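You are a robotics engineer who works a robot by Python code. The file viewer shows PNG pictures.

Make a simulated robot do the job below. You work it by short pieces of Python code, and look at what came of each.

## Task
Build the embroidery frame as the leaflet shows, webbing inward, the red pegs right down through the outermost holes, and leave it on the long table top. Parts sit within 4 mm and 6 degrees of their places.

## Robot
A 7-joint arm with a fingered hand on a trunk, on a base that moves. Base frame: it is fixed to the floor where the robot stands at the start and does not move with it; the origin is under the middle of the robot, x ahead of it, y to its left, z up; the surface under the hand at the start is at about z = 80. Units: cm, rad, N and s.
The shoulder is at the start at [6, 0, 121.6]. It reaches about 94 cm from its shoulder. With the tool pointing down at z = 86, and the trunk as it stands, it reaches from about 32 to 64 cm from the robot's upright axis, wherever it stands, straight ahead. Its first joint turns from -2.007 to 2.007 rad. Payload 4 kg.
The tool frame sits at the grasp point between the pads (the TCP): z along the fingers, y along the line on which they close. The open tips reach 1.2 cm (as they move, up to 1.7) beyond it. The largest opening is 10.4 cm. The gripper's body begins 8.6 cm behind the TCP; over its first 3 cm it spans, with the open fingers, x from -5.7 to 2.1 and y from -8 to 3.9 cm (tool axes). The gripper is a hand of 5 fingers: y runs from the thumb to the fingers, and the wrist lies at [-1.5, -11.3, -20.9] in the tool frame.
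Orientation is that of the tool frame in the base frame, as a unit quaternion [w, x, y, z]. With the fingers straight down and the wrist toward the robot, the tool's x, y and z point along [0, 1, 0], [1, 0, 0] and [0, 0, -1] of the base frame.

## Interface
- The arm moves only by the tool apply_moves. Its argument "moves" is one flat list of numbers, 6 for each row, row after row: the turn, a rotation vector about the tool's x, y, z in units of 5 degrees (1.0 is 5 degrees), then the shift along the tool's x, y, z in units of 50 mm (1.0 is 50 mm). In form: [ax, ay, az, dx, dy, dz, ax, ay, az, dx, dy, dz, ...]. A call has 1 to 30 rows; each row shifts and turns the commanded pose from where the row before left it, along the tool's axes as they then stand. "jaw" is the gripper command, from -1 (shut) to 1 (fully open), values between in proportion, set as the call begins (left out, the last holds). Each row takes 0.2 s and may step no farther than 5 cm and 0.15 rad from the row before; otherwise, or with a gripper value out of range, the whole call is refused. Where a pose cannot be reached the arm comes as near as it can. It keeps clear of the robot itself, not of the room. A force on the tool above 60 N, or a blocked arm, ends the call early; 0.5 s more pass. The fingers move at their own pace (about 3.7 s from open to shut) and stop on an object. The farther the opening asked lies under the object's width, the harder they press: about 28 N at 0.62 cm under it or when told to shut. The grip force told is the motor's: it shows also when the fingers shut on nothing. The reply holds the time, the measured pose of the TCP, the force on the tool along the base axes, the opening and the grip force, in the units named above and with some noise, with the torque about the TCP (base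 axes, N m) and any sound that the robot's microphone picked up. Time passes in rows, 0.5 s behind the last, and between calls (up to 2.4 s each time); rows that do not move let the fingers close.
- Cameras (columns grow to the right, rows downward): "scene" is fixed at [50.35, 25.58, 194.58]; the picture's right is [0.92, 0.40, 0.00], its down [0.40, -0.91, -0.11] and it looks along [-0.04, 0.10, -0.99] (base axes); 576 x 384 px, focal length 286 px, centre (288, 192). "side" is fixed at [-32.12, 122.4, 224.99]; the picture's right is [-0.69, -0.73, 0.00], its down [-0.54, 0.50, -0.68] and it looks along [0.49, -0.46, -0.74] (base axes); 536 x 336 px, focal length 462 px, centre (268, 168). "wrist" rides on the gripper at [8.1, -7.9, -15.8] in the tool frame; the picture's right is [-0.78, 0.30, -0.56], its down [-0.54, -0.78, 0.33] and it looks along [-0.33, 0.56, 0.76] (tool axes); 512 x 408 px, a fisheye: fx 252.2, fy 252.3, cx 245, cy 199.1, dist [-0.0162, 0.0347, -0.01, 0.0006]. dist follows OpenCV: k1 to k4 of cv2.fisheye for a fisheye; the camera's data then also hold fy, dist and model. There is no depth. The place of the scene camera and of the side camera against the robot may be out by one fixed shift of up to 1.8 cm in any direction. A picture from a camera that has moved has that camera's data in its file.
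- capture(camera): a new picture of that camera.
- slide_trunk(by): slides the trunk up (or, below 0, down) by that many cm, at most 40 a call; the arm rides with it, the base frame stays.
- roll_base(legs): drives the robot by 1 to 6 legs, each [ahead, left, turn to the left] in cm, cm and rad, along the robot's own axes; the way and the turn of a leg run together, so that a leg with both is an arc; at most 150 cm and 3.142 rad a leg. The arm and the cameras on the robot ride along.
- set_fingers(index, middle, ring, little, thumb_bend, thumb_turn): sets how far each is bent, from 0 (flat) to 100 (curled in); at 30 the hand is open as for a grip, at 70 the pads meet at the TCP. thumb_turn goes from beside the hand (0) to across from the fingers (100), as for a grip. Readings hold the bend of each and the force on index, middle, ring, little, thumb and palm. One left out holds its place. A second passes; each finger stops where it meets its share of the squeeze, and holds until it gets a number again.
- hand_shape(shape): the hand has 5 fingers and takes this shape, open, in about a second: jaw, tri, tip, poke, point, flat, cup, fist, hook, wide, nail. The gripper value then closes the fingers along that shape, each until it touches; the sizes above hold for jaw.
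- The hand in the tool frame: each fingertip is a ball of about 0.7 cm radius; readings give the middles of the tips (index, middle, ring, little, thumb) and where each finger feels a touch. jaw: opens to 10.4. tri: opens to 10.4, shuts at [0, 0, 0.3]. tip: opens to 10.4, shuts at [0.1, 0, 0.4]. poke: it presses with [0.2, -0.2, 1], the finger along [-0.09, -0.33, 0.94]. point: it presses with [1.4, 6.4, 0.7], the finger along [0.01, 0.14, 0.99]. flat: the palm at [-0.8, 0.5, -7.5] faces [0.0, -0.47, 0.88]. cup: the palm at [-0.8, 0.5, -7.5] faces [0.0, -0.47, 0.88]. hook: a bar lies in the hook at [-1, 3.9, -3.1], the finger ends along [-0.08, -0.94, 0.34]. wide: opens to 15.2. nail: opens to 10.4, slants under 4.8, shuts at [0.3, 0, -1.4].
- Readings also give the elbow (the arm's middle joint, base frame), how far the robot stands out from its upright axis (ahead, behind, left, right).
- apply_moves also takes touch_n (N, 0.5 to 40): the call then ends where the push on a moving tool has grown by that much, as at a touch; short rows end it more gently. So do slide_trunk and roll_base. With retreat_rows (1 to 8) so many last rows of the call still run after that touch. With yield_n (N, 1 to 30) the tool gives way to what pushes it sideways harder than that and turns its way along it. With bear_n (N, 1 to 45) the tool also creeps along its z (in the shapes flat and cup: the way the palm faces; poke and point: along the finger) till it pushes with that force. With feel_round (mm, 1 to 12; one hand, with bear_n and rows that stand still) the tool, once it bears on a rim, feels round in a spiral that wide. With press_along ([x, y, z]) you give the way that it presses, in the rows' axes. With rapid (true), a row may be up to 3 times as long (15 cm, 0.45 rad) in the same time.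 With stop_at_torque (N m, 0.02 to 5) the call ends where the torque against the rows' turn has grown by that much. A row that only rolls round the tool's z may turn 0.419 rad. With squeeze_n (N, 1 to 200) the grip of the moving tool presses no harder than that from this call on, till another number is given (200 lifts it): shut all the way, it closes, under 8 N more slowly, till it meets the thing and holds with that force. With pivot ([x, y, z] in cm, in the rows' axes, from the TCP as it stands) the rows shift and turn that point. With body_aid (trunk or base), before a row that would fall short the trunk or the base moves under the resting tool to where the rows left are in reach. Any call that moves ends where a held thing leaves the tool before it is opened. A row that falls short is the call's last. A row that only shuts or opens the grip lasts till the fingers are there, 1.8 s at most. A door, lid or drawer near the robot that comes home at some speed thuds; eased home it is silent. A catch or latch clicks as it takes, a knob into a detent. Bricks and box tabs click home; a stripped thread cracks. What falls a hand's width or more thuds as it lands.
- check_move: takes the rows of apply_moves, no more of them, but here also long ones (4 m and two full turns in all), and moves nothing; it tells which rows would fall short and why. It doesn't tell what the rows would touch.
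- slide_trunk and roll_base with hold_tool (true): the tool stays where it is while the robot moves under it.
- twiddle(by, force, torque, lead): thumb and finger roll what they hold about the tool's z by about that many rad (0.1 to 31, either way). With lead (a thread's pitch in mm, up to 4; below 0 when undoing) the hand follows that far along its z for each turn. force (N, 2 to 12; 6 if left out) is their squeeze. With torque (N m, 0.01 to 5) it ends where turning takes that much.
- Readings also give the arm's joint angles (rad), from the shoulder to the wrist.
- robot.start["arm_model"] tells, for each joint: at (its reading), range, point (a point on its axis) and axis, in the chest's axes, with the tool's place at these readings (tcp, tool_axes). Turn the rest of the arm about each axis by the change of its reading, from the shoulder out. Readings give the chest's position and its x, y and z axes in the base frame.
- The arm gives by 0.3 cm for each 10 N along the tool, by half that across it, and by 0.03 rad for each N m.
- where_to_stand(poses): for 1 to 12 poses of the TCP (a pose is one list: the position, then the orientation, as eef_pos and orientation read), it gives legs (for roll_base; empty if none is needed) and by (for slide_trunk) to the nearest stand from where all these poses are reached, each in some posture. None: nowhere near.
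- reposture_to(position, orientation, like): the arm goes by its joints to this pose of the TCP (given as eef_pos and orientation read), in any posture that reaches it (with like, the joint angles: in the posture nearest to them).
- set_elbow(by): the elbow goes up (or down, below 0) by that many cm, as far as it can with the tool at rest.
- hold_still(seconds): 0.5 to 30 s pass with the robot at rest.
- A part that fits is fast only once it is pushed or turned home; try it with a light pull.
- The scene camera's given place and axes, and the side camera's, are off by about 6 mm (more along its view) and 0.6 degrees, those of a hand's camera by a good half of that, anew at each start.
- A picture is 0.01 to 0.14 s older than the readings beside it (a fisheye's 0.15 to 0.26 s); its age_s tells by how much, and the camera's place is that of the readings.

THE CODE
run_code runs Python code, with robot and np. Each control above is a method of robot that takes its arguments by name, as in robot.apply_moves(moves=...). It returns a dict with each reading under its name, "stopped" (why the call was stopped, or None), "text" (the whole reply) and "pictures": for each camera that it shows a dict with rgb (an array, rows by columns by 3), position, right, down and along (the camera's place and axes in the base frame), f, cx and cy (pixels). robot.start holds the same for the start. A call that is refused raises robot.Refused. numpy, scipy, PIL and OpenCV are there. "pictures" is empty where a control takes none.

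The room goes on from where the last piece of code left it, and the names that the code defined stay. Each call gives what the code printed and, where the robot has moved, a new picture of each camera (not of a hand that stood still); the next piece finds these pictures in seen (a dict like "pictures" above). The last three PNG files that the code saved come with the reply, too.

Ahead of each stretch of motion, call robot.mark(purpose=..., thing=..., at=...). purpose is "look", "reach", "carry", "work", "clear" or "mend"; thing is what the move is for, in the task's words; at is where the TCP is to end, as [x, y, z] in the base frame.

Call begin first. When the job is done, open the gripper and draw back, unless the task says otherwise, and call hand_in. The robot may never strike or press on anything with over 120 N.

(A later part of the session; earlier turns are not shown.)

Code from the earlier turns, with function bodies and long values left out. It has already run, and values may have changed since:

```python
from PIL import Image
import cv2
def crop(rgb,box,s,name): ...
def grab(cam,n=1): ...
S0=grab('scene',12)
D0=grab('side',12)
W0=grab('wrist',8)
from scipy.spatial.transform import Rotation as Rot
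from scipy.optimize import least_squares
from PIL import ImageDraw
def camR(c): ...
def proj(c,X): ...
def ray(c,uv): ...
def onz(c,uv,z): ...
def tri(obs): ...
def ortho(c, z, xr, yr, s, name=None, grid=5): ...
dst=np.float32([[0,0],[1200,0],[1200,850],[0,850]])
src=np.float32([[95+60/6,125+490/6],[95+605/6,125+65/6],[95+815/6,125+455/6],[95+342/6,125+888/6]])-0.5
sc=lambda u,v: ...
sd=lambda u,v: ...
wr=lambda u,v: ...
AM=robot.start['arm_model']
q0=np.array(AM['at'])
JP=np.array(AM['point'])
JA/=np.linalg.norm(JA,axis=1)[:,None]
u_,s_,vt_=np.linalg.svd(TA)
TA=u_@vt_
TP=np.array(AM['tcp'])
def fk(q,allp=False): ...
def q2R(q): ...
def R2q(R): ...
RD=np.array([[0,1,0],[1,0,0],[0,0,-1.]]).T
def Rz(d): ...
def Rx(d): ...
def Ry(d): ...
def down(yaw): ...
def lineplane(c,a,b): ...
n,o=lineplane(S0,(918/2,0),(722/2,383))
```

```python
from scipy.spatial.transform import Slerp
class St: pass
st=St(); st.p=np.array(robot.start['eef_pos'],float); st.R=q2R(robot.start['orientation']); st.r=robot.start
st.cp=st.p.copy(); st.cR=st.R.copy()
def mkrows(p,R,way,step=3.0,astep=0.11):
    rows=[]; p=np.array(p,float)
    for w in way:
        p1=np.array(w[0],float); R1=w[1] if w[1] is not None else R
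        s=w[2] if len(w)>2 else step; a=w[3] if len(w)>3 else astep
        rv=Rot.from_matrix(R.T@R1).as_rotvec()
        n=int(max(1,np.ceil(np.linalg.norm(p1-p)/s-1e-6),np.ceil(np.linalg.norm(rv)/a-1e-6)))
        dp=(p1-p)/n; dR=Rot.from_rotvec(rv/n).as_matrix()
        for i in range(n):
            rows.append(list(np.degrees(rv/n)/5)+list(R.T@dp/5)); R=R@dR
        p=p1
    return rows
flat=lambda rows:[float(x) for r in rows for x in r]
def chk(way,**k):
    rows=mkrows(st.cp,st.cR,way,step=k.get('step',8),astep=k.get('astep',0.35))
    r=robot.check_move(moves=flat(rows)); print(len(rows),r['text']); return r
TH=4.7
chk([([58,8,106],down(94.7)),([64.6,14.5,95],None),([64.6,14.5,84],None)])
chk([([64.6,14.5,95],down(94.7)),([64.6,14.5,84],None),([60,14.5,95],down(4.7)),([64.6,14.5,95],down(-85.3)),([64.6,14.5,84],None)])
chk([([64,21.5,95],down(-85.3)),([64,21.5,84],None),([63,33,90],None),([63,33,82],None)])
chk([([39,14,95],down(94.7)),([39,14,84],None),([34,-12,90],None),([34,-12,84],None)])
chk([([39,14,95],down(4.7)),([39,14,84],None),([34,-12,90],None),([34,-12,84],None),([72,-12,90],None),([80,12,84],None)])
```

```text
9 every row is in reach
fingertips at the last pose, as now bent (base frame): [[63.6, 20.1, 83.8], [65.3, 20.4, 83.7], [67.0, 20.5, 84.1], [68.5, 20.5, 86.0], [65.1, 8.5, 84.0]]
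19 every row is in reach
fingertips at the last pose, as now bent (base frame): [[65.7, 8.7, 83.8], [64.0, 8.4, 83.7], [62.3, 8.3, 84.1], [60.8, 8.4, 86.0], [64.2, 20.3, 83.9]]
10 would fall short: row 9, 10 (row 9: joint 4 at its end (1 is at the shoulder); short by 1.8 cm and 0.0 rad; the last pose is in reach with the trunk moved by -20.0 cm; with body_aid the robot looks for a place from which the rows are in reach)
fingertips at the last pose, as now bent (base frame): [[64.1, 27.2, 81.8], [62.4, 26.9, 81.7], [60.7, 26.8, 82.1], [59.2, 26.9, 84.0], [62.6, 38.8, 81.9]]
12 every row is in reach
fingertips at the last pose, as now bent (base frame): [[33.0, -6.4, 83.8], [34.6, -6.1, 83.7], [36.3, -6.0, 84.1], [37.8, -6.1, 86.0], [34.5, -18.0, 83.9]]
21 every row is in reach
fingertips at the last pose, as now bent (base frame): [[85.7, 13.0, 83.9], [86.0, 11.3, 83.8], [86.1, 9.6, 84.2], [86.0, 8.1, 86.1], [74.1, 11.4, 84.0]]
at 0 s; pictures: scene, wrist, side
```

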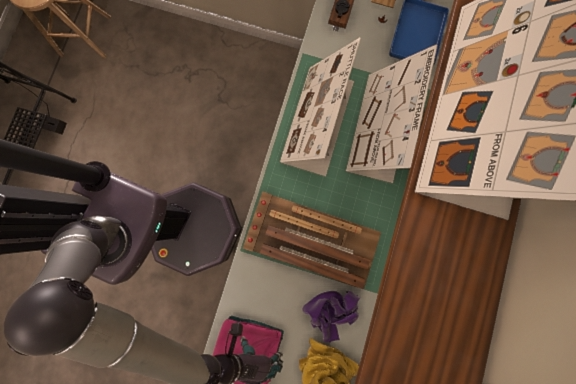

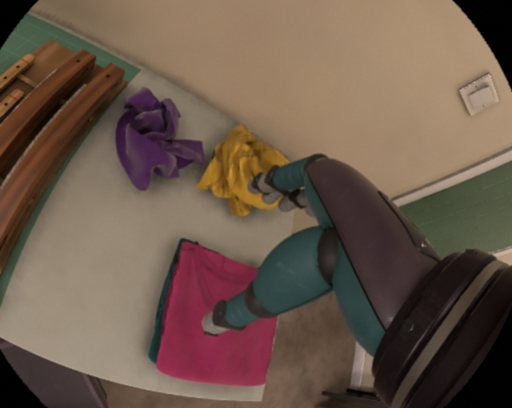

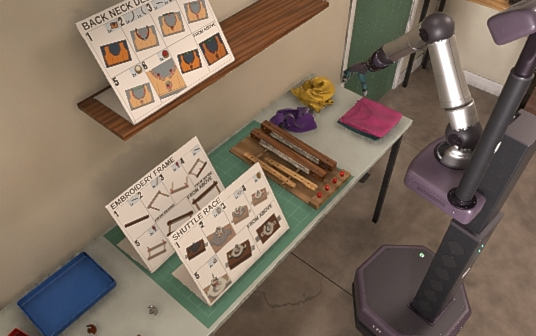

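```python
LOG=[]; V={}
def upd(r,show=True):
    st.r=r; st.p=np.array(r['eef_pos'],float); st.R=q2R(r['orientation']); LOG.append({k:v for k,v in r.items() if k!='pictures'})
    if show:
        print('t',r['clock'],'stop:',r['stopped'],'| pos',st.p,'err',st.p-st.cp,'rot err deg',np.degrees(Rot.from_matrix(st.R@st.cR.T).as_rotvec()))
        print('  F',r['ft_force'],'T',r['ft_torque'],'w',r['width'],'grip',r['finger_force'],r['finger forces'],'q',r['joint angles'])
        known=set(robot.start.keys())
        for k,v in r.items():
            if k not in known: print('  ',k,':',v)
def go(way,step=3.0,astep=0.11,still=0,**kw):
    rows=mkrows(st.cp,st.cR,way,step,astep)+[[0]*6]*still
    assert len(rows)<=30,len(rows)
    r=robot.apply_moves(moves=flat(rows),**kw)
    for w in way:
        st.cp=np.array(w[0],float)
        if w[1] is not None: st.cR=w[1]
    upd(r)
    if r['stopped']: print(r['text']); st.cp=st.p.copy(); st.cR=st.R.copy()
    return r
def snap(name,n=5,ext=0):
    w=grab('wrist',n); w['tp']=st.p.copy(); w['tR']=st.R.copy(); w['cp']=st.cp.copy(); w['cR']=st.cR.copy(); w['tips']=np.array(st.r['fingertips']); w['rd']=LOG[-1] if LOG else None
    V[name]=w
    if ext: V[name+'_s']=grab('scene',ext); V[name+'_d']=grab('side',ext)
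    return w
W0['tp']=st.p.copy();W0['tR']=st.R.copy();W0['cp']=st.cp.copy();W0['cR']=st.cR.copy();V['w0']=W0
robot.mark(purpose='reach',thing='first roller of the embroidery frame',at=[64.6,14.5,84])
r=go([([60,6,104],down(94.7))])
print(r['text'])
w=snap('w1',6)
crop(w['rgb'],(0,0,512,408),2,'a.png'); crop(w['rgb'],(200,0,380,120),6,'b.png')
```

```text
t 4.5 stop: None | pos [ 60.02   6.04 104.17] err [0.02 0.04 0.17] rot err deg [-0.568 -0.138 -0.114]
  F [0.2, 0.5, -0.7] T [0.02, 0.02, 0.02] w 10.37 grip 0.0 [0.0, 0.1, 0.0, 0.1, 0.0, 0.0] q [0.031, 0.873, -0.099, 1.264, 0.75, 1.246, -2.089]
   joints allow a turn about the tool's z of : [4.712, -1.571]
clock: 4.5
eef_pos: [60.02, 6.04, 104.17]
orientation: [0.001, -0.04, 0.999, -0.005]
ft_force: [0.2, 0.5, -0.7]
ft_torque: [0.02, 0.02, 0.02]
width: 10.37
finger_force: 0.0
shape: jaw
bend: [30.0, 30.0, 30.0, 30.0, 30.0, 97.0]
finger forces: [0.0, 0.1, 0.0, 0.1, 0.0, 0.0]
fingertips: [[0.53, 5.8, 0.33], [-1.05, 5.95, 0.44], [-2.8, 5.86, 0.0], [-4.24, 5.72, -1.86], [-0.03, -5.85, 0.24]]
joint angles: [0.031, 0.873, -0.099, 1.264, 0.75, 1.246, -2.089]
elbow: [32.94, -1.0, 144.11]
joints allow a turn about the tool's z of: [4.712, -1.571]
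trunk travel left (down, up): [-79.6, 19.4]
robot x, y, heading: [0.07, 0.23, 0.004]
stands out: [67.7, 27.6, 27.6, 27.6]
chest position: [0.28, 0.04, 121.46]
chest axes: [[1.0, 0.0, -0.002], [0.0, 1.0, -0.0006], [0.002, 0.0006, 1.0]]
at 5 s; pictures: scene, wrist, side, a.png, b.png
```

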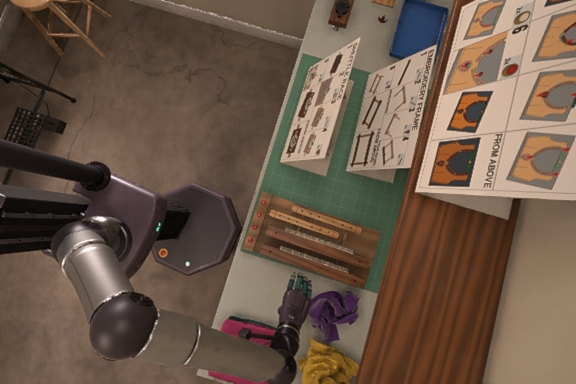

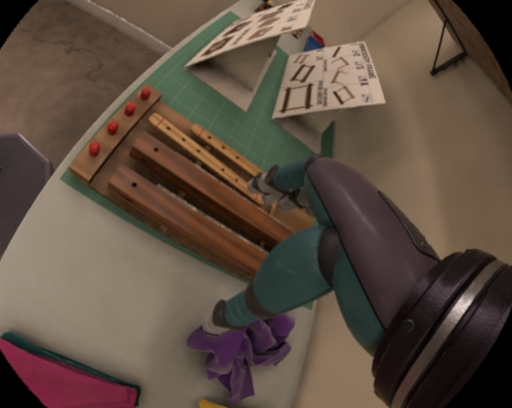

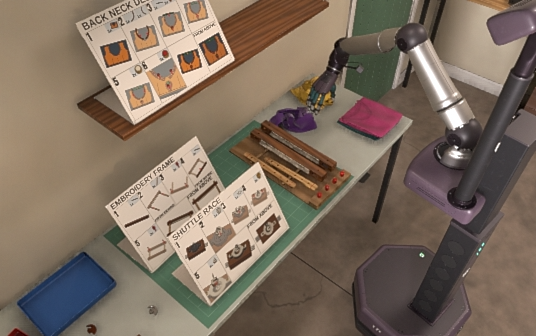

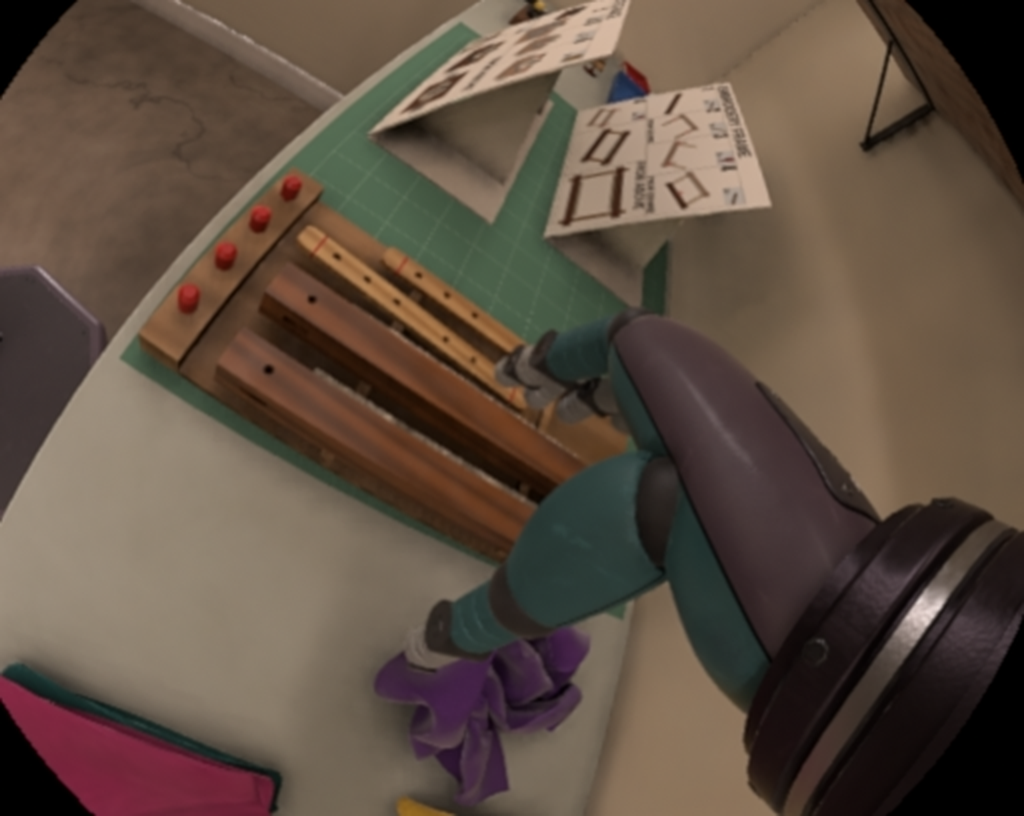

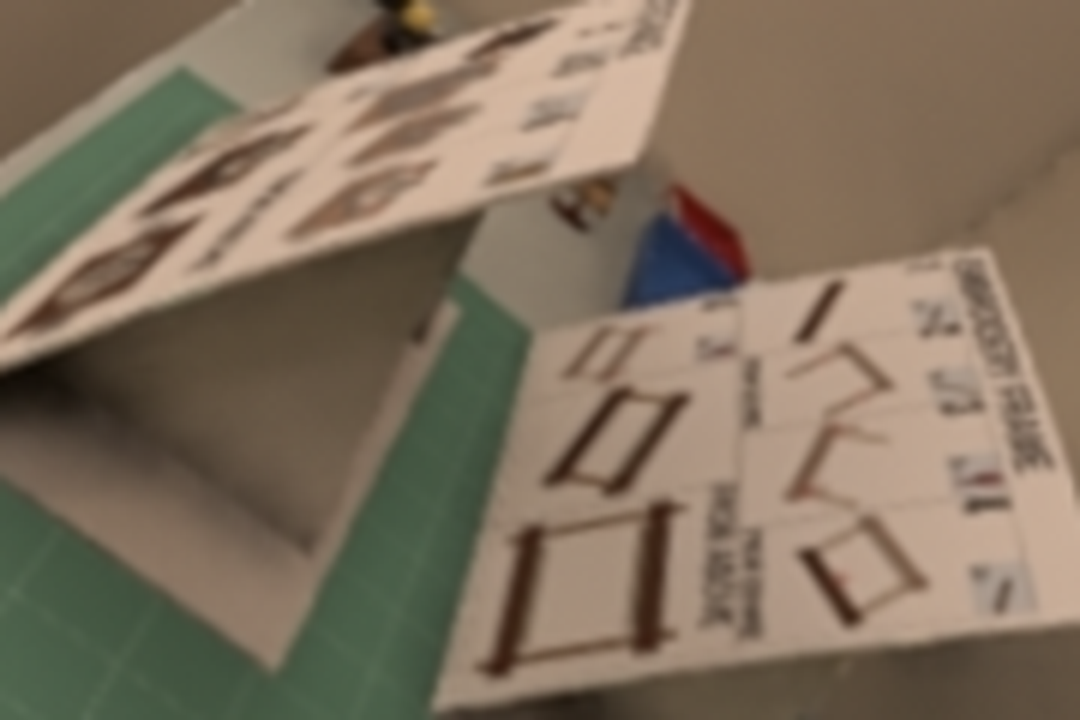

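```python
def zoom(c,box,s,name=None,pts=None,gain=1.0,gamma=1.0,lines=None,tick=10):
    a=c['f32'] if 'f32' in c else c['rgb'].astype(np.float32)
    a=np.clip(255*(a/255*gain)**gamma,0,255).astype(np.uint8)
    im=Image.fromarray(a).crop(box); im=im.resize((im.width*s,im.height*s),Image.BICUBIC); d=ImageDraw.Draw(im,'RGBA')
    f=lambda u,v:((u-box[0]+0.5)*s,(v-box[1]+0.5)*s)
    for u in range((box[0]//tick+1)*tick,box[2],tick):
        x,_=f(u,0); d.line([(x,0),(x,6)],fill='yellow'); d.text((x-8,7),str(u),fill='yellow')
    for v in range((box[1]//tick+1)*tick,box[3],tick):
        _,y=f(0,v); d.line([(0,y),(6,y)],fill='yellow'); d.text((8,y-5),str(v),fill='yellow')
    for p in (pts if pts is not None else []):
        x,y=f(*p); d.line([(x-4,y),(x+4,y)],fill='cyan'); d.line([(x,y-4),(x,y+4)],fill='cyan')
    for L in (lines or []):
        d.line([f(*p) for p in L],fill=(0,255,255,170))
    if name: im.save(name)
    return im
zoom(V['w1'],(55,75,215,215),7,'a.png',gain=1.4,gamma=0.8)
ortho(V['w1'],80,(30,100),(-25,55),13,'b.png',5)
zoom(V['w1'],(170,290,320,408),7,'c.png',gain=1.4,gamma=0.8)
def fkw(rd):
    p,R=fk(rd['joint angles']); C=np.array(rd['chest axes']).T
    return np.array(rd['chest position'])+C@p,C@R
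for rd in (robot.start,LOG[-1]):
    p,R=fkw(rd); print(p-np.array(rd['eef_pos']),np.degrees(Rot.from_matrix(R@q2R(rd['orientation']).T).as_rotvec()))
for n in ('w0','w1'):
    c=V[n]; print(c['tR'].T@(c['position']-c['tp'])); print((c['tR'].T@camR(c)).T.round(4).tolist())
```

```text
[0.019 0.038 0.236] [-0.205 -0.234  0.087]
[-0.138 -0.056  0.088] [ 0.116 -0.076  0.021]
[  8.205  -7.715 -15.985]
[[-0.7737, 0.2961, -0.5601], [-0.5371, -0.7754, 0.3321], [-0.336, 0.5578, 0.7589]]
[  8.065  -7.969 -15.953]
[[-0.7764, 0.2955, -0.5567], [-0.535, -0.7759, 0.3343], [-0.3331, 0.5574, 0.7605]]
at 5 s; pictures: a.png, b.png, c.png
```

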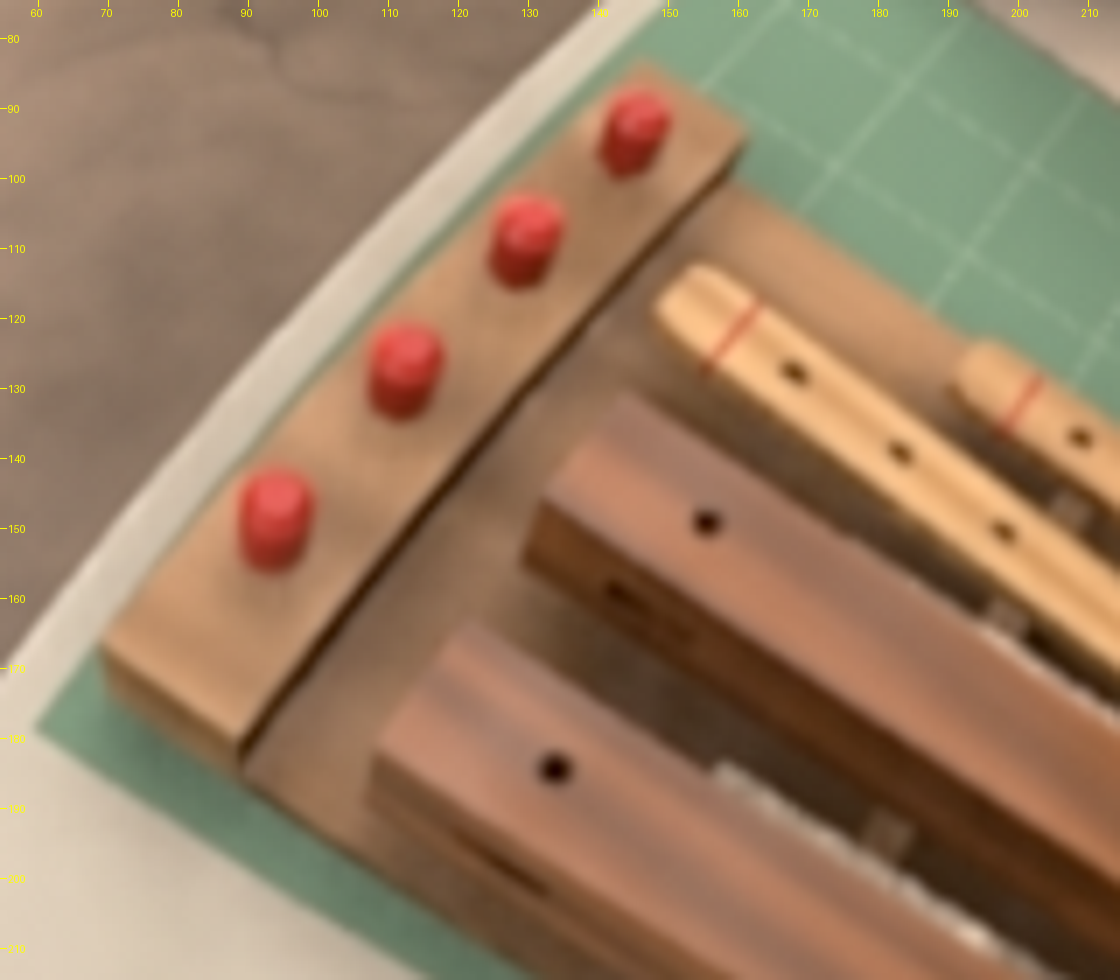

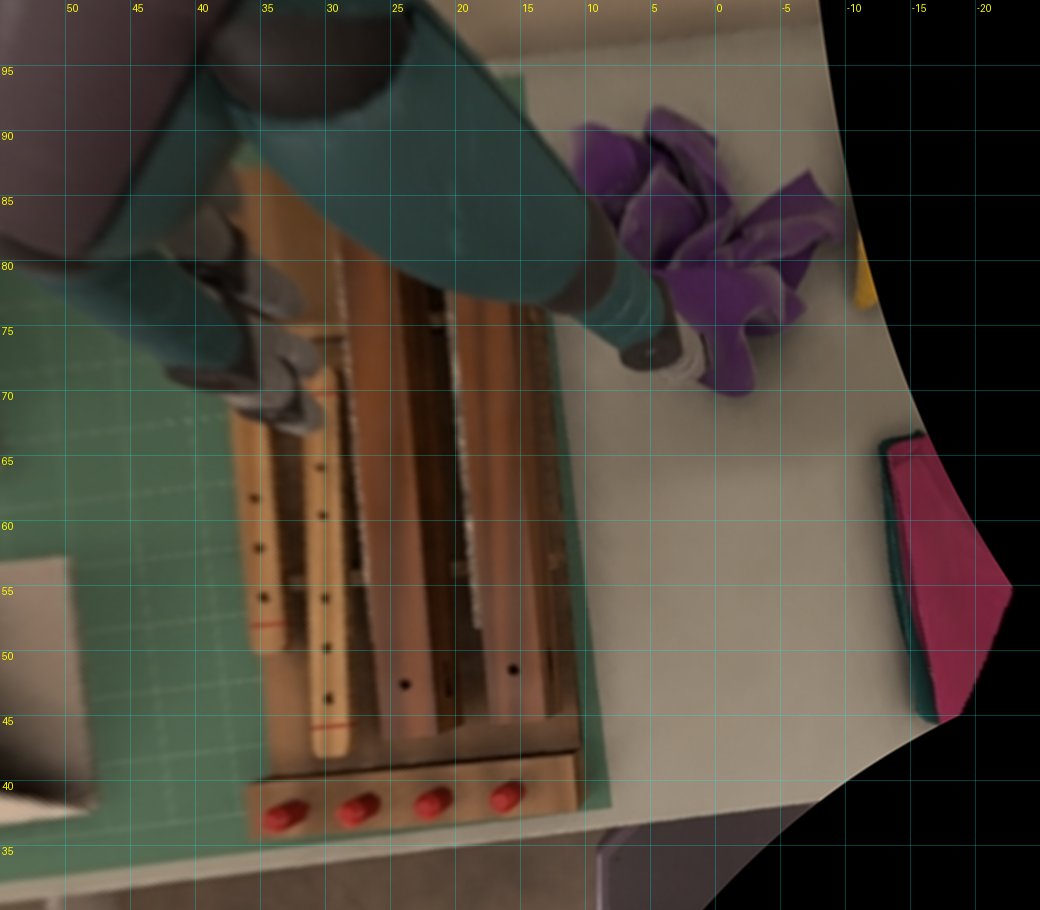

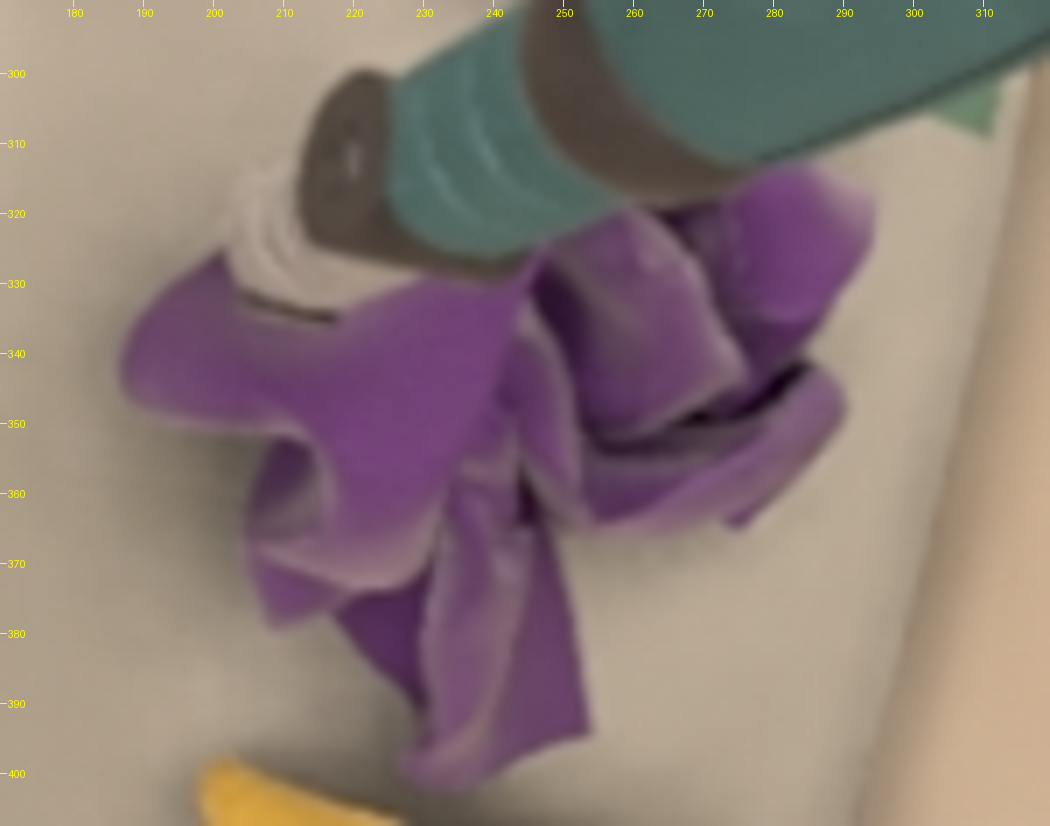

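```python
def gray(c): return (c['f32'] if 'f32' in c else c['rgb'].astype(np.float32))@np.array([0.5,0.35,0.15])
def blob(c,uv,rad=3,it=3,search=2):
    g=gray(c); u,v=uv
    if search:
        gs=cv2.GaussianBlur(g,(0,0),max(0.6,rad/3))/cv2.GaussianBlur(g,(0,0),rad)
        u0,v0=int(round(u)),int(round(v)); sub=gs[max(v0-search,0):v0+search+1,max(u0-search,0):u0+search+1]
        j,i=np.unravel_index(np.argmin(sub),sub.shape); u,v=max(u0-search,0)+i,max(v0-search,0)+j
    Y,X=np.mgrid[:g.shape[0],:g.shape[1]]
    for k in range(it):
        rr=np.hypot(X-u,Y-v); ring=(rr>rad-0.5)&(rr<rad+0.7); m=rr<=rad
        bg=np.median(g[ring]); w=np.clip(bg-g[m],0,None); w=np.clip(w-0.25*w.max(),0,None)
        u,v=(w*X[m]).sum()/w.sum(),(w*Y[m]).sum()/w.sum()
    return (round(float(u),2),round(float(v),2))
V['s0']=S0;V['d0']=D0
OBS=[]  # (view,point,uv,sigma)
def add(view,pt,uv,sig=0.3,rad=None,search=2):
    if rad: uv=blob(V[view],uv,rad,search=search)
    OBS[:]=[o for o in OBS if not(o[0]==view and o[1]==pt)]
    OBS.append((view,pt,tuple(uv),sig)); return uv
for n,a,b in [('RAn',(321,369),(786,482)),('RAf',(909,570),(307,188)),('RBn',(281,500),(862,403)),('RBf',(874,706),(393,119)),
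 ('SA1',(504,217),(540,569)),('SA2',(564,237),None),('SA3',(624,258),(437,501)),('SA4',(726,293),(352,444)),('SA5',(788,315),None),('SA6',(847,335),(256,380)),
 ('SB1',(350,250),(708,585)),('SB2',(410,271),(655,553)),('SB3',(470,291),(601,522)),('SB4',(573,327),None),('SB5',(633,347),(464,441)),('SB6',(692,367),(415,411))]:
    add('s0',n,sc(*a),0.25,2,1)
    if b: add('d0',n,sd(*b),0.3,2,1)
for n,a in [('RAf',(313,163)),('RBf',(432,224)),('SA6',(72,187)),('SA5',(22,231)),('SB6',(24,338))]: add('w0',n,wr(*a),0.2,3.5)
for n,a in [('RAn',(155.5,149.2)),('RBn',(134,184.3)),('SB1',(168,127.7)),('SB2',(183.2,139.2)),('SB3',(198,150.4)),('SA1',(209,137))]: add('w1',n,a,0.2,3.5)
for n,X in [('SA2',(57.9,35.1)),('SA3',(61.7,35.4)),('SB4',(60.4,30.15)),('SB5',(64.1,30.3))]: add('w1',n,proj(V['w1'],[*X,80]),0.2,3)
add('s0','mat_nr',sc(73,494),0.7);add('d0','mat_nr',sd(1070,535),0.7);add('w1','mat_nr',(59.2,178.3),0.5)
add('d0','mat_fr',sd(275,82),0.7);add('w0','mat_fr',wr(563,200),0.5);add('w1','mat_fr',(311,309.6),0.5)
add('s0','mat_nl',(270+195/6-.5,30+140/6-.5),0.7);add('w1','mat_nl',(200+185/6-.5,64/6-.5),0.7);add('d0','mat_nl',(417/2-.5,652/2-.5),0.9)
add('s0','lf1',(270+60/6-.5,30+790/6-.5),0.7);add('d0','lf1',(95+1168/6-.5,125+615/6-.5),0.7);add('w1','lf1',(369/2-.5,133/2-.5),0.9)
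add('s0','lf2',(270+330/6-.5,30+768/6-.5),0.7);add('d0','lf2',(95+982/6-.5,125+220/6-.5),0.7);add('w1','lf2',(200+637/6-.5,162/6-.5),0.7)
add('s0','lf3',(270+543/6-.5,30+42/6-.5),0.7);add('d0','lf3',(95+437/6-.5,125+668/6-.5),0.7)
add('d0','lf4',(95+605/6-.5,125+65/6-.5),0.7);add('w1','lf4',(771/2-.5,206/2-.5),0.9)
add('d0','lf5',(95+60/6-.5,125+490/6-.5),0.7);add('w1','lf5',(200+988/6-.5,247/6-.5),0.7)
def kind(n): 
    c=V[n]; return 0 if c.get('model')=='fisheye' else (1 if c['f']<300 else 2)
CAL=np.zeros((3,6)); PV={}; PT={}
def cor(c,x,y=None):
    R=camR(c); d=dict(c); x=np.array(x)+(0 if y is None else y)
    d['position']=np.array(c['position'])+R@x[:3]; R2=R@Rot.from_rotvec(x[3:]).as_matrix()
    d['right'],d['down'],d['along']=R2.T; return d
def C(n): return cor(V[n],CAL[kind(n)],PV.get(n))
EXTRA=[]
def bundle(sp=0.04,sr=0.001,show=True):
    pts=sorted({o[1] for o in OBS}); wv=sorted({o[0] for o in OBS if kind(o[0])==0})
    for p in pts:
        if p not in PT: PT[p]=tri([(C(o[0]),o[2]) for o in OBS if o[1]==p])[0]
    byv={}
    for o in OBS: byv.setdefault(o[0],[]).append(o)
    byv={v:(np.array([pts.index(o[1]) for o in L]),np.array([o[2] for o in L]),np.array([o[3] for o in L])[:,None]) for v,L in byv.items()}
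    x0=np.concatenate([CAL.ravel()]+[PV.get(v,np.zeros(6)) for v in wv]+[PT[p] for p in pts])
    sc_=np.array([[0.3]*3+[0.006]*3,[1]*3+[0.01]*3,[1]*3+[0.01]*3])
    def un(x): return x[:18].reshape(3,6),x[18:18+6*len(wv)].reshape(-1,6),x[18+6*len(wv):].reshape(-1,3)
    def f(x):
        cal,pv,X=un(x); res=[(cal/sc_).ravel(),(pv/np.array([sp]*3+[sr]*3)).ravel()]
        for v,(idx,uv,sg) in byv.items():
            c=cor({k:V[v][k] for k in V[v] if k not in('rgb','f32')},cal[kind(v)],pv[wv.index(v)] if v in wv else None)
            res.append(((proj(c,X[idx])-uv)/sg).ravel())
        D=dict(zip(pts,X))
        for e in EXTRA: res.append(np.atleast_1d(e(D)))
        return np.concatenate(res)
    s=least_squares(f,x0,loss='soft_l1',f_scale=2,x_scale='jac')
    cal,pv,X=un(s.x); CAL[:]=cal; PV.update(dict(zip(wv,pv))); PT.update(dict(zip(pts,X)))
    cov=np.sqrt(np.diag(np.linalg.pinv(s.jac.T@s.jac))); _,_,SX=un(cov)
    print('cost',s.cost,'n',len(s.fun)-len(x0)); print(CAL, cov[:6])
    if show:
        for v in wv: print(v,PV[v][:3],np.degrees(PV[v][3:]))
        for p,sx in zip(pts,SX): print(p,PT[p],sx.round(2))
    for o in OBS:
        e=proj(C(o[0]),PT[o[1]])-o[2]
        if np.linalg.norm(e)>3*o[3]: print('outlier',o,e)
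EXTRA.append(lambda D:np.array([D['mat_nr'][2]-D['mat_fr'][2],D['mat_nr'][2]-D['mat_nl'][2],D['RAn'][2]-D['RAf'][2],D['RAn'][2]-D['RBn'][2],D['RAn'][2]-D['RBf'][2]]+[D['SA1'][2]-D['SA%d'%i][2] for i in range(2,7)])/0.02)
bundle()
for a,b in [('RAn','RAf'),('RBn','RBf'),('SA1','SA6'),('SB1','SB6'),('mat_nr','mat_fr'),('mat_nr','mat_nl')]:
    d=PT[b]-PT[a]; print(a,b,np.linalg.norm(d),np.degrees(np.arctan2(d[1],d[0])),np.degrees(np.arcsin(d[2]/np.linalg.norm(d))))
```

```text
cost 13.753101260737385 n 68
[[ 0.427 -0.204  0.355 -0.003 -0.005 -0.   ]
 [ 0.231  0.161  0.507 -0.002  0.005 -0.005]
 [-0.732 -0.285 -0.089  0.002 -0.002 -0.006]] [0.25  0.172 0.283 0.004 0.003 0.004]
w0 [ 0.012 -0.001 -0.005] [0.002 0.007 0.014]
w1 [-0.005 -0.003  0.011] [-0.006 -0.014 -0.014]
RAf [81.322 23.534 85.515] [0.26 0.21 0.49]
RAn [48.306 20.567 85.517] [0.14 0.17 0.49]
RBf [82.272 16.265 85.52 ] [0.25 0.18 0.49]
RBn [49.294 13.357 85.52 ] [0.12 0.13 0.49]
SA1 [54.164 32.191 82.972] [0.18 0.22 0.49]
SA2 [57.652 32.544 82.972] [0.19 0.23 0.49]
SA3 [61.166 32.813 82.974] [0.2  0.23 0.49]
SA4 [67.117 33.302 82.972] [0.22 0.24 0.49]
SA5 [70.671 33.53  82.971] [0.22 0.24 0.49]
SA6 [74.104 33.816 82.971] [0.24 0.24 0.49]
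SB1 [47.076 27.089 83.61 ] [0.16 0.2  0.49]
SB2 [50.604 27.369 83.376] [0.16 0.2  0.5 ]
SB3 [54.091 27.659 83.121] [0.16 0.2  0.5 ]
SB4 [60.025 28.126 82.73 ] [0.18 0.22 0.51]
SB5 [63.509 28.459 82.457] [0.19 0.21 0.5 ]
SB6 [66.973 28.753 82.245] [0.2  0.22 0.5 ]
lf1 [38.126 46.891 81.191] [0.28 0.35 0.55]
lf2 [ 53.261  48.651 107.051] [0.26 0.35 0.42]
lf3 [ 48.321  90.255 107.29 ] [0.44 0.54 0.51]
lf4 [ 79.011  56.751 106.934] [0.38 0.44 0.46]
lf5 [ 71.966  98.511 107.053] [0.53 0.59 0.51]
mat_fr [93.721 14.899 80.562] [0.37 0.24 0.54]
mat_nl [28.127 93.313 80.564] [0.48 0.6  0.54]
mat_nr [38.301  8.2   80.563] [0.16 0.15 0.54]
RAn RAf 33.149100916618124 5.134343631175425 -0.0033677785696171994
RBn RBf 33.10533056357682 5.0391804975864245 -0.0006861146302367647
SA1 SA6 20.005460343529293 4.6603224337706965 -0.001426312863809177
SB1 SB6 20.013129636140604 4.779511678356621 -3.910537620663976
mat_nr mat_fr 55.82346587401691 6.892859511353514 -0.0008491736313103452
mat_nr mat_nl 85.71896953641519 96.81605648937855 0.001294997746114425
at 5 s; pictures: none, as the robot has not moved
```

```python
def plane(c,o,ex,ey,xr,yr,s,name=None,grid=1,gain=1.4,gamma=0.8,lab=1):
    # picture right = ex, picture up = ey
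    a=np.arange(xr[0],xr[1],1/s); b=np.arange(yr[1],yr[0],-1/s); A,B=np.meshgrid(a,b)
    X=np.array(o)+A[...,None]*np.array(ex)+B[...,None]*np.array(ey)
    uv=proj(c,X).astype(np.float32); src=c['f32'] if 'f32' in c else c['rgb'].astype(np.float32)
    im=cv2.remap(src.astype(np.float32),uv[...,0],uv[...,1],cv2.INTER_CUBIC)
    I=Image.fromarray(np.clip(255*(np.clip(im,0,None)/255*gain)**gamma,0,255).astype(np.uint8)); d=ImageDraw.Draw(I,'RGBA')
    if grid:
        for x in np.arange(np.ceil(xr[0]/grid)*grid,xr[1],grid):
            d.line([((x-xr[0])*s,0),((x-xr[0])*s,I.height)],fill=(0,255,255,45)); d.text(((x-xr[0])*s+2,2),'%g'%x,fill=(255,255,0,255))
        for y in np.arange(np.ceil(yr[0]/grid)*grid,yr[1],grid):
            d.line([(0,(yr[1]-y)*s),(I.width,(yr[1]-y)*s)],fill=(0,255,255,45)); d.text((2,(yr[1]-y)*s),'%g'%y,fill=(255,255,0,255))
    if name: I.save(name)
    return I
def tile(ims,cols,name):
    w=max(i.width for i in ims);h=max(i.height for i in ims); rows=(len(ims)+cols-1)//cols
    T=Image.new('RGB',(w*cols,h*rows))
    for k,i in enumerate(ims): T.paste(i,((k%cols)*w,(k//cols)*h))
    T.save(name)
ez=np.array([0,0,1.]); eu=Rz(5)@[1,0,0]; ev=Rz(5)@[0,1,0]
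tile([plane(C('w1'),PT['RBn'],eu,ev,(-6,6),(-4,4),40),plane(C('w0'),PT['RBf'],eu,ev,(-6,6),(-4,4),40),
 plane(C('w1'),PT['RAn']-1.8*ev,eu,ez,(-6,6),(-6,2),40,gain=2.2),plane(C('d0'),PT['RAn']+1.8*ev,eu,ez,(-6,6),(-6,2),40,gain=2.2),
 plane(C('w1'),PT['SB1'],eu-0.068*ez,ev,(-6,6),(-4,4),40),plane(C('w0'),PT['SA6'],eu,ev,(-6,6),(-4,4),40)],2,'a.png')
plane(C('s0'),[0,0,81.3],-ev,eu,(-55,25),(30,100),14,'b.png',5)
plane(C('w0'),[0,0,80.5],-ev,eu,(-25,35),(30,100),14,'c.png',5)
```

```text
at 5 s; pictures: a.png, b.png, c.png
```

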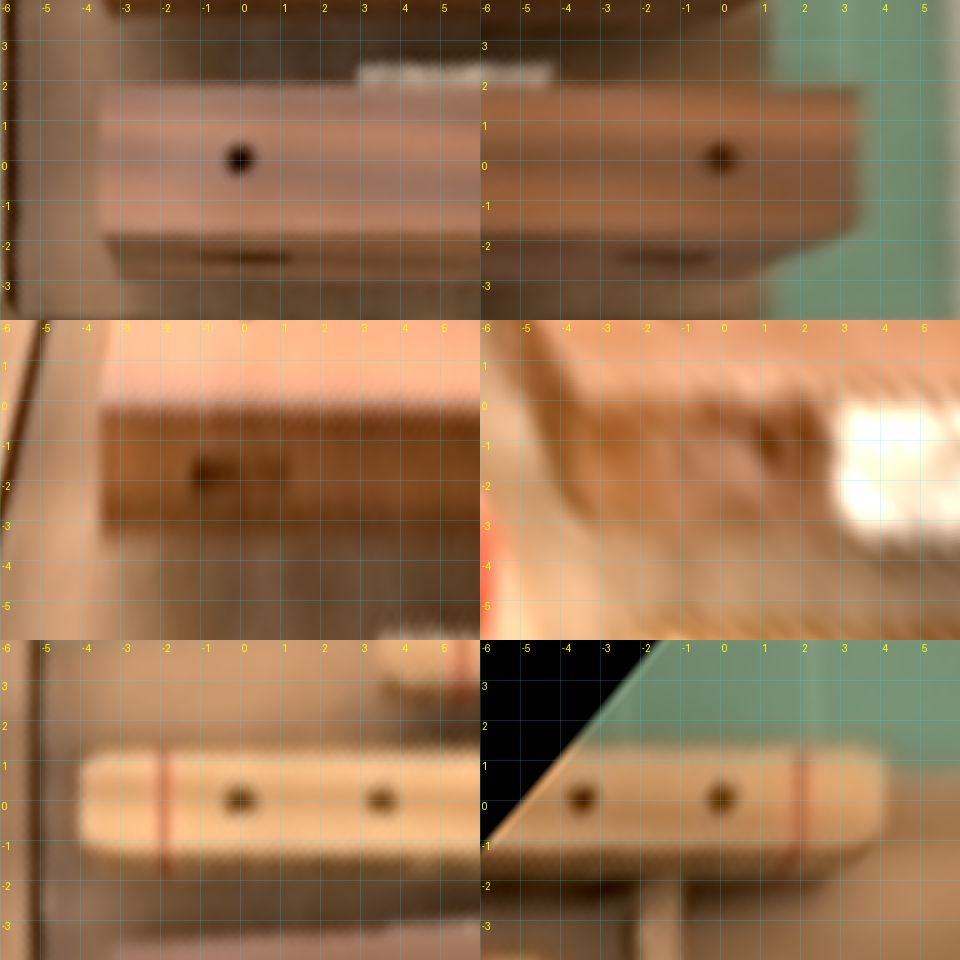

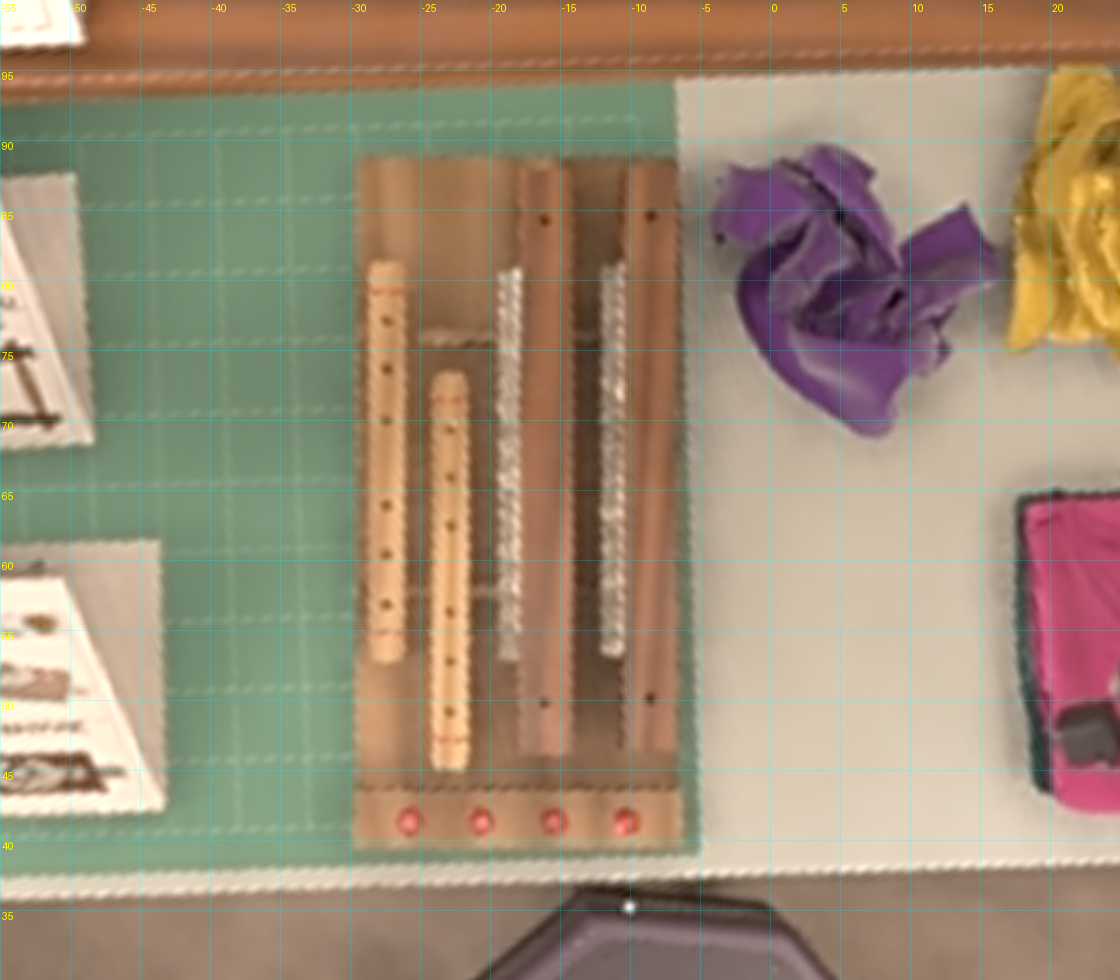

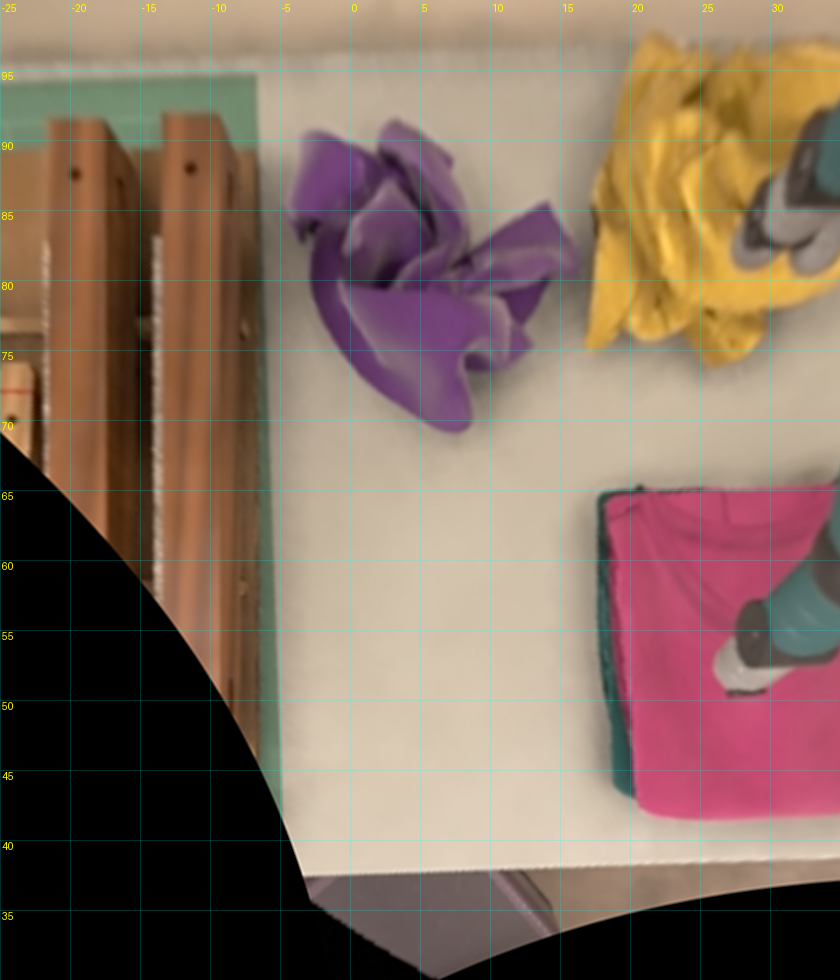

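```python
def U(u,v,z): return u*eu+v*ev+z*ez
def toU(p): return np.array([np.dot(p,eu),np.dot(p,ev),p[2]])
jw=lambda w: float(np.clip(2*w/10.4-1,-1,1))
def masks(c):
    im=np.array(plane(c,[0,0,82],-ev,eu,(-55,25),(30,100),10,None,0,gain=1,gamma=1)).astype(int)
    R,G,B=im[...,0],im[...,1],im[...,2]
    m=(B>G+12)&(R>G+8)&(B>R-8); m[:,:480]=0; m[350:]=0
    yy,xx=np.nonzero(m); uu=100-yy/10; vv=55-xx/10
    cv=np.cov(uu,vv); return dict(u=uu.mean(),v=vv.mean(),area=m.sum()/100,umin=np.percentile(uu,0.1),ang=np.degrees(0.5*np.arctan2(2*cv[0,1],cv[0,0]-cv[1,1])))
print(masks(C('s0')))
robot.mark(purpose='reach',thing='purple cloth, to make room for the frame on the table top',at=list(U(64,-6,81.8)))
r=go([(U(62,-5,90),down(5))],jaw=jw(6.2))
w=snap('w2',6)
zoom(w,(0,0,512,408),2,'a.png',pts=[proj(C('w2'),PT[p]) for p in PT],gain=1.3,tick=50)
```

```text
{'u': np.float64(79.45371724558197), 'v': np.float64(-4.955032500507819), 'area': np.float64(196.92), 'umin': np.float64(69.2), 'ang': np.float64(31.64652444662822)}
t 8.0 stop: None | pos [62.13  0.34 90.2 ] err [-0.07  -0.083  0.2  ] rot err deg [-0.148 -0.331  0.106]
  F [0.2, -0.6, -1.0] T [0.03, -0.02, 0.03] w 6.38 grip 0.1 [0.0, 0.1, 0.0, 0.0, 0.0, 0.0] q [-0.119, 0.958, -0.216, 1.71, 2.316, 0.264, -2.3]
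   joints allow a turn about the tool's z of : [6.109, -0.175]
at 8 s; pictures: scene, wrist, side, a.png
```

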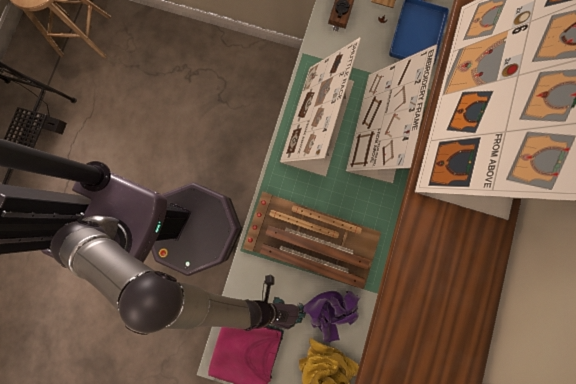

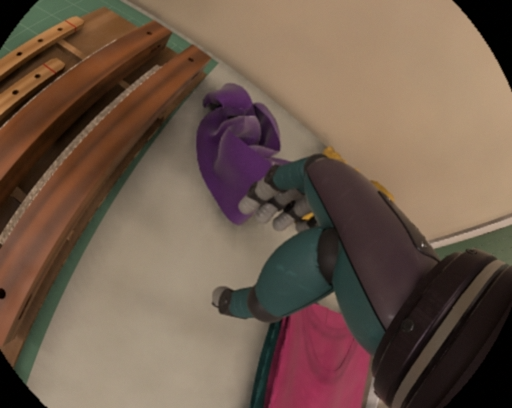

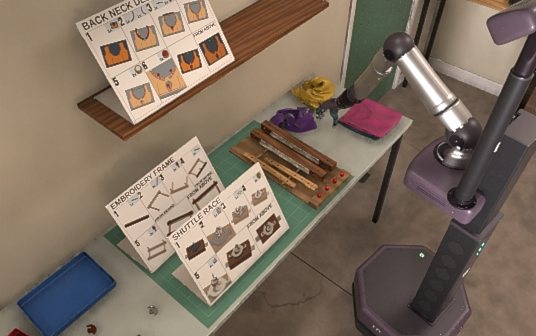

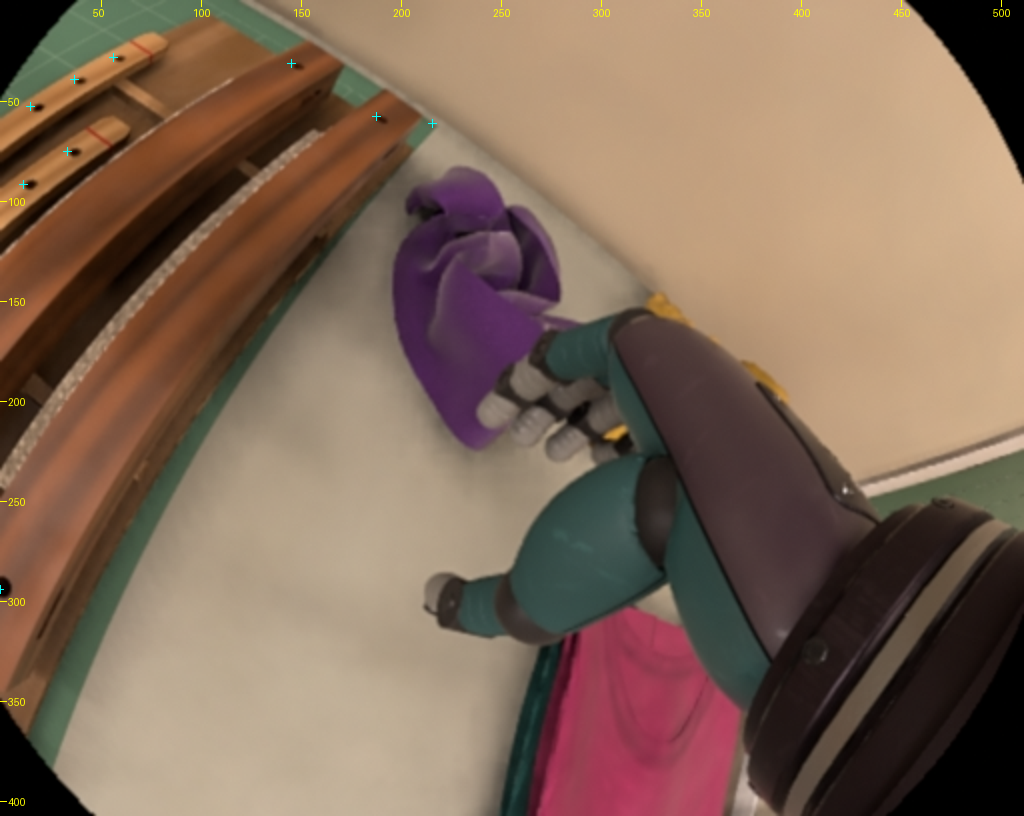

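```python
for n,a in [('SA6',(59,28)),('SA5',(40,39)),('SA4',(18,53)),('SB6',(37,75)),('SB5',(15,91)),('RAf',(148,32)),('RBf',(190,59))]: print(n,add('w2',n,a,0.2,4))
add('w2','RBn',(0.5,293),1.0); add('w2','mat_fr',(218.5,62.5),0.7)
bundle()
tile([plane(C('w2'),PT['RBf']-1.8*ev,eu,ez,(-10,6),(-6,2),35,gain=2.2),plane(C('w2'),PT['RBn']-1.8*ev,eu,ez,(-6,10),(-6,2),35,gain=2.0),
plane(C('w2'),PT['SA6']-1.2*ev,eu,ez,(-8,8),(-5,3),35,gain=1.8),plane(C('w2'),PT['SB6'],eu-0.068*ez,ev,(-8,8),(-4,4),35,gain=1.4)],2,'a.png')
print(toU(tri([(C('w2'),(238,223.5)),(C('w0'),(142.5,190)),(C('w1'),(186.5,344))])[0]))
```

```text
SA6 (59.6, 28.99)
SA5 (39.93, 40.21)
SA4 (18.81, 53.5)
SB6 (37.1, 75.81)
SB5 (14.91, 91.95)
RAf (148.45, 32.64)
RBf (190.54, 59.41)
cost 30.97443359130453 n 86
[[ 0.334 -0.135  0.217 -0.006 -0.002  0.004]
 [ 0.167  0.231  0.526 -0.003  0.007  0.002]
 [-1.085 -0.472  0.159  0.003 -0.    -0.001]] [0.207 0.143 0.246 0.003 0.002 0.003]
w0 [0.061 0.003 0.039] [-0.051  0.17   0.067]
w1 [-0.009  0.004  0.02 ] [-0.041 -0.023  0.002]
w2 [-0.038 -0.01  -0.065] [ 0.103 -0.099 -0.062]
RAf [81.464 23.174 85.514] [0.18 0.15 0.37]
RAn [48.413 20.451 85.515] [0.11 0.12 0.37]
RBf [82.358 15.924 85.517] [0.17 0.14 0.37]
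RBn [49.354 13.252 85.517] [0.09 0.09 0.37]
SA1 [54.35  32.037 82.979] [0.15 0.15 0.38]
SA2 [57.842 32.373 82.98 ] [0.16 0.16 0.38]
SA3 [61.359 32.618 82.983] [0.16 0.16 0.38]
SA4 [67.357 32.98  82.976] [0.17 0.16 0.38]
SA5 [70.862 33.23  82.977] [0.18 0.16 0.38]
SA6 [74.335 33.494 82.981] [0.19 0.17 0.38]
SB1 [47.228 26.972 83.623] [0.14 0.15 0.39]
SB2 [50.758 27.229 83.394] [0.14 0.15 0.39]
SB3 [54.247 27.496 83.145] [0.14 0.14 0.39]
SB4 [60.183 27.918 82.771] [0.14 0.17 0.41]
SB5 [63.675 28.232 82.471] [0.15 0.15 0.39]
SB6 [67.151 28.488 82.26 ] [0.16 0.15 0.39]
lf1 [38.413 46.816 81.209] [0.27 0.29 0.46]
lf2 [ 53.519  48.467 107.089] [0.23 0.28 0.37]
lf3 [ 48.858  90.05  107.327] [0.42 0.42 0.48]
lf4 [ 79.301  56.377 107.005] [0.33 0.37 0.4 ]
lf5 [ 72.53   98.159 107.13 ] [0.48 0.48 0.44]
mat_fr [93.832 14.446 80.599] [0.3  0.2  0.43]
mat_nl [28.727 93.249 80.602] [0.45 0.47 0.43]
mat_nr [38.348  8.13  80.6  ] [0.14 0.14 0.43]
outlier ('w2', 'RBn', (0.5, 293), 1.0) [2.952 0.753]
[69.148 -8.545 80.714]
at 8 s; pictures: a.png
```

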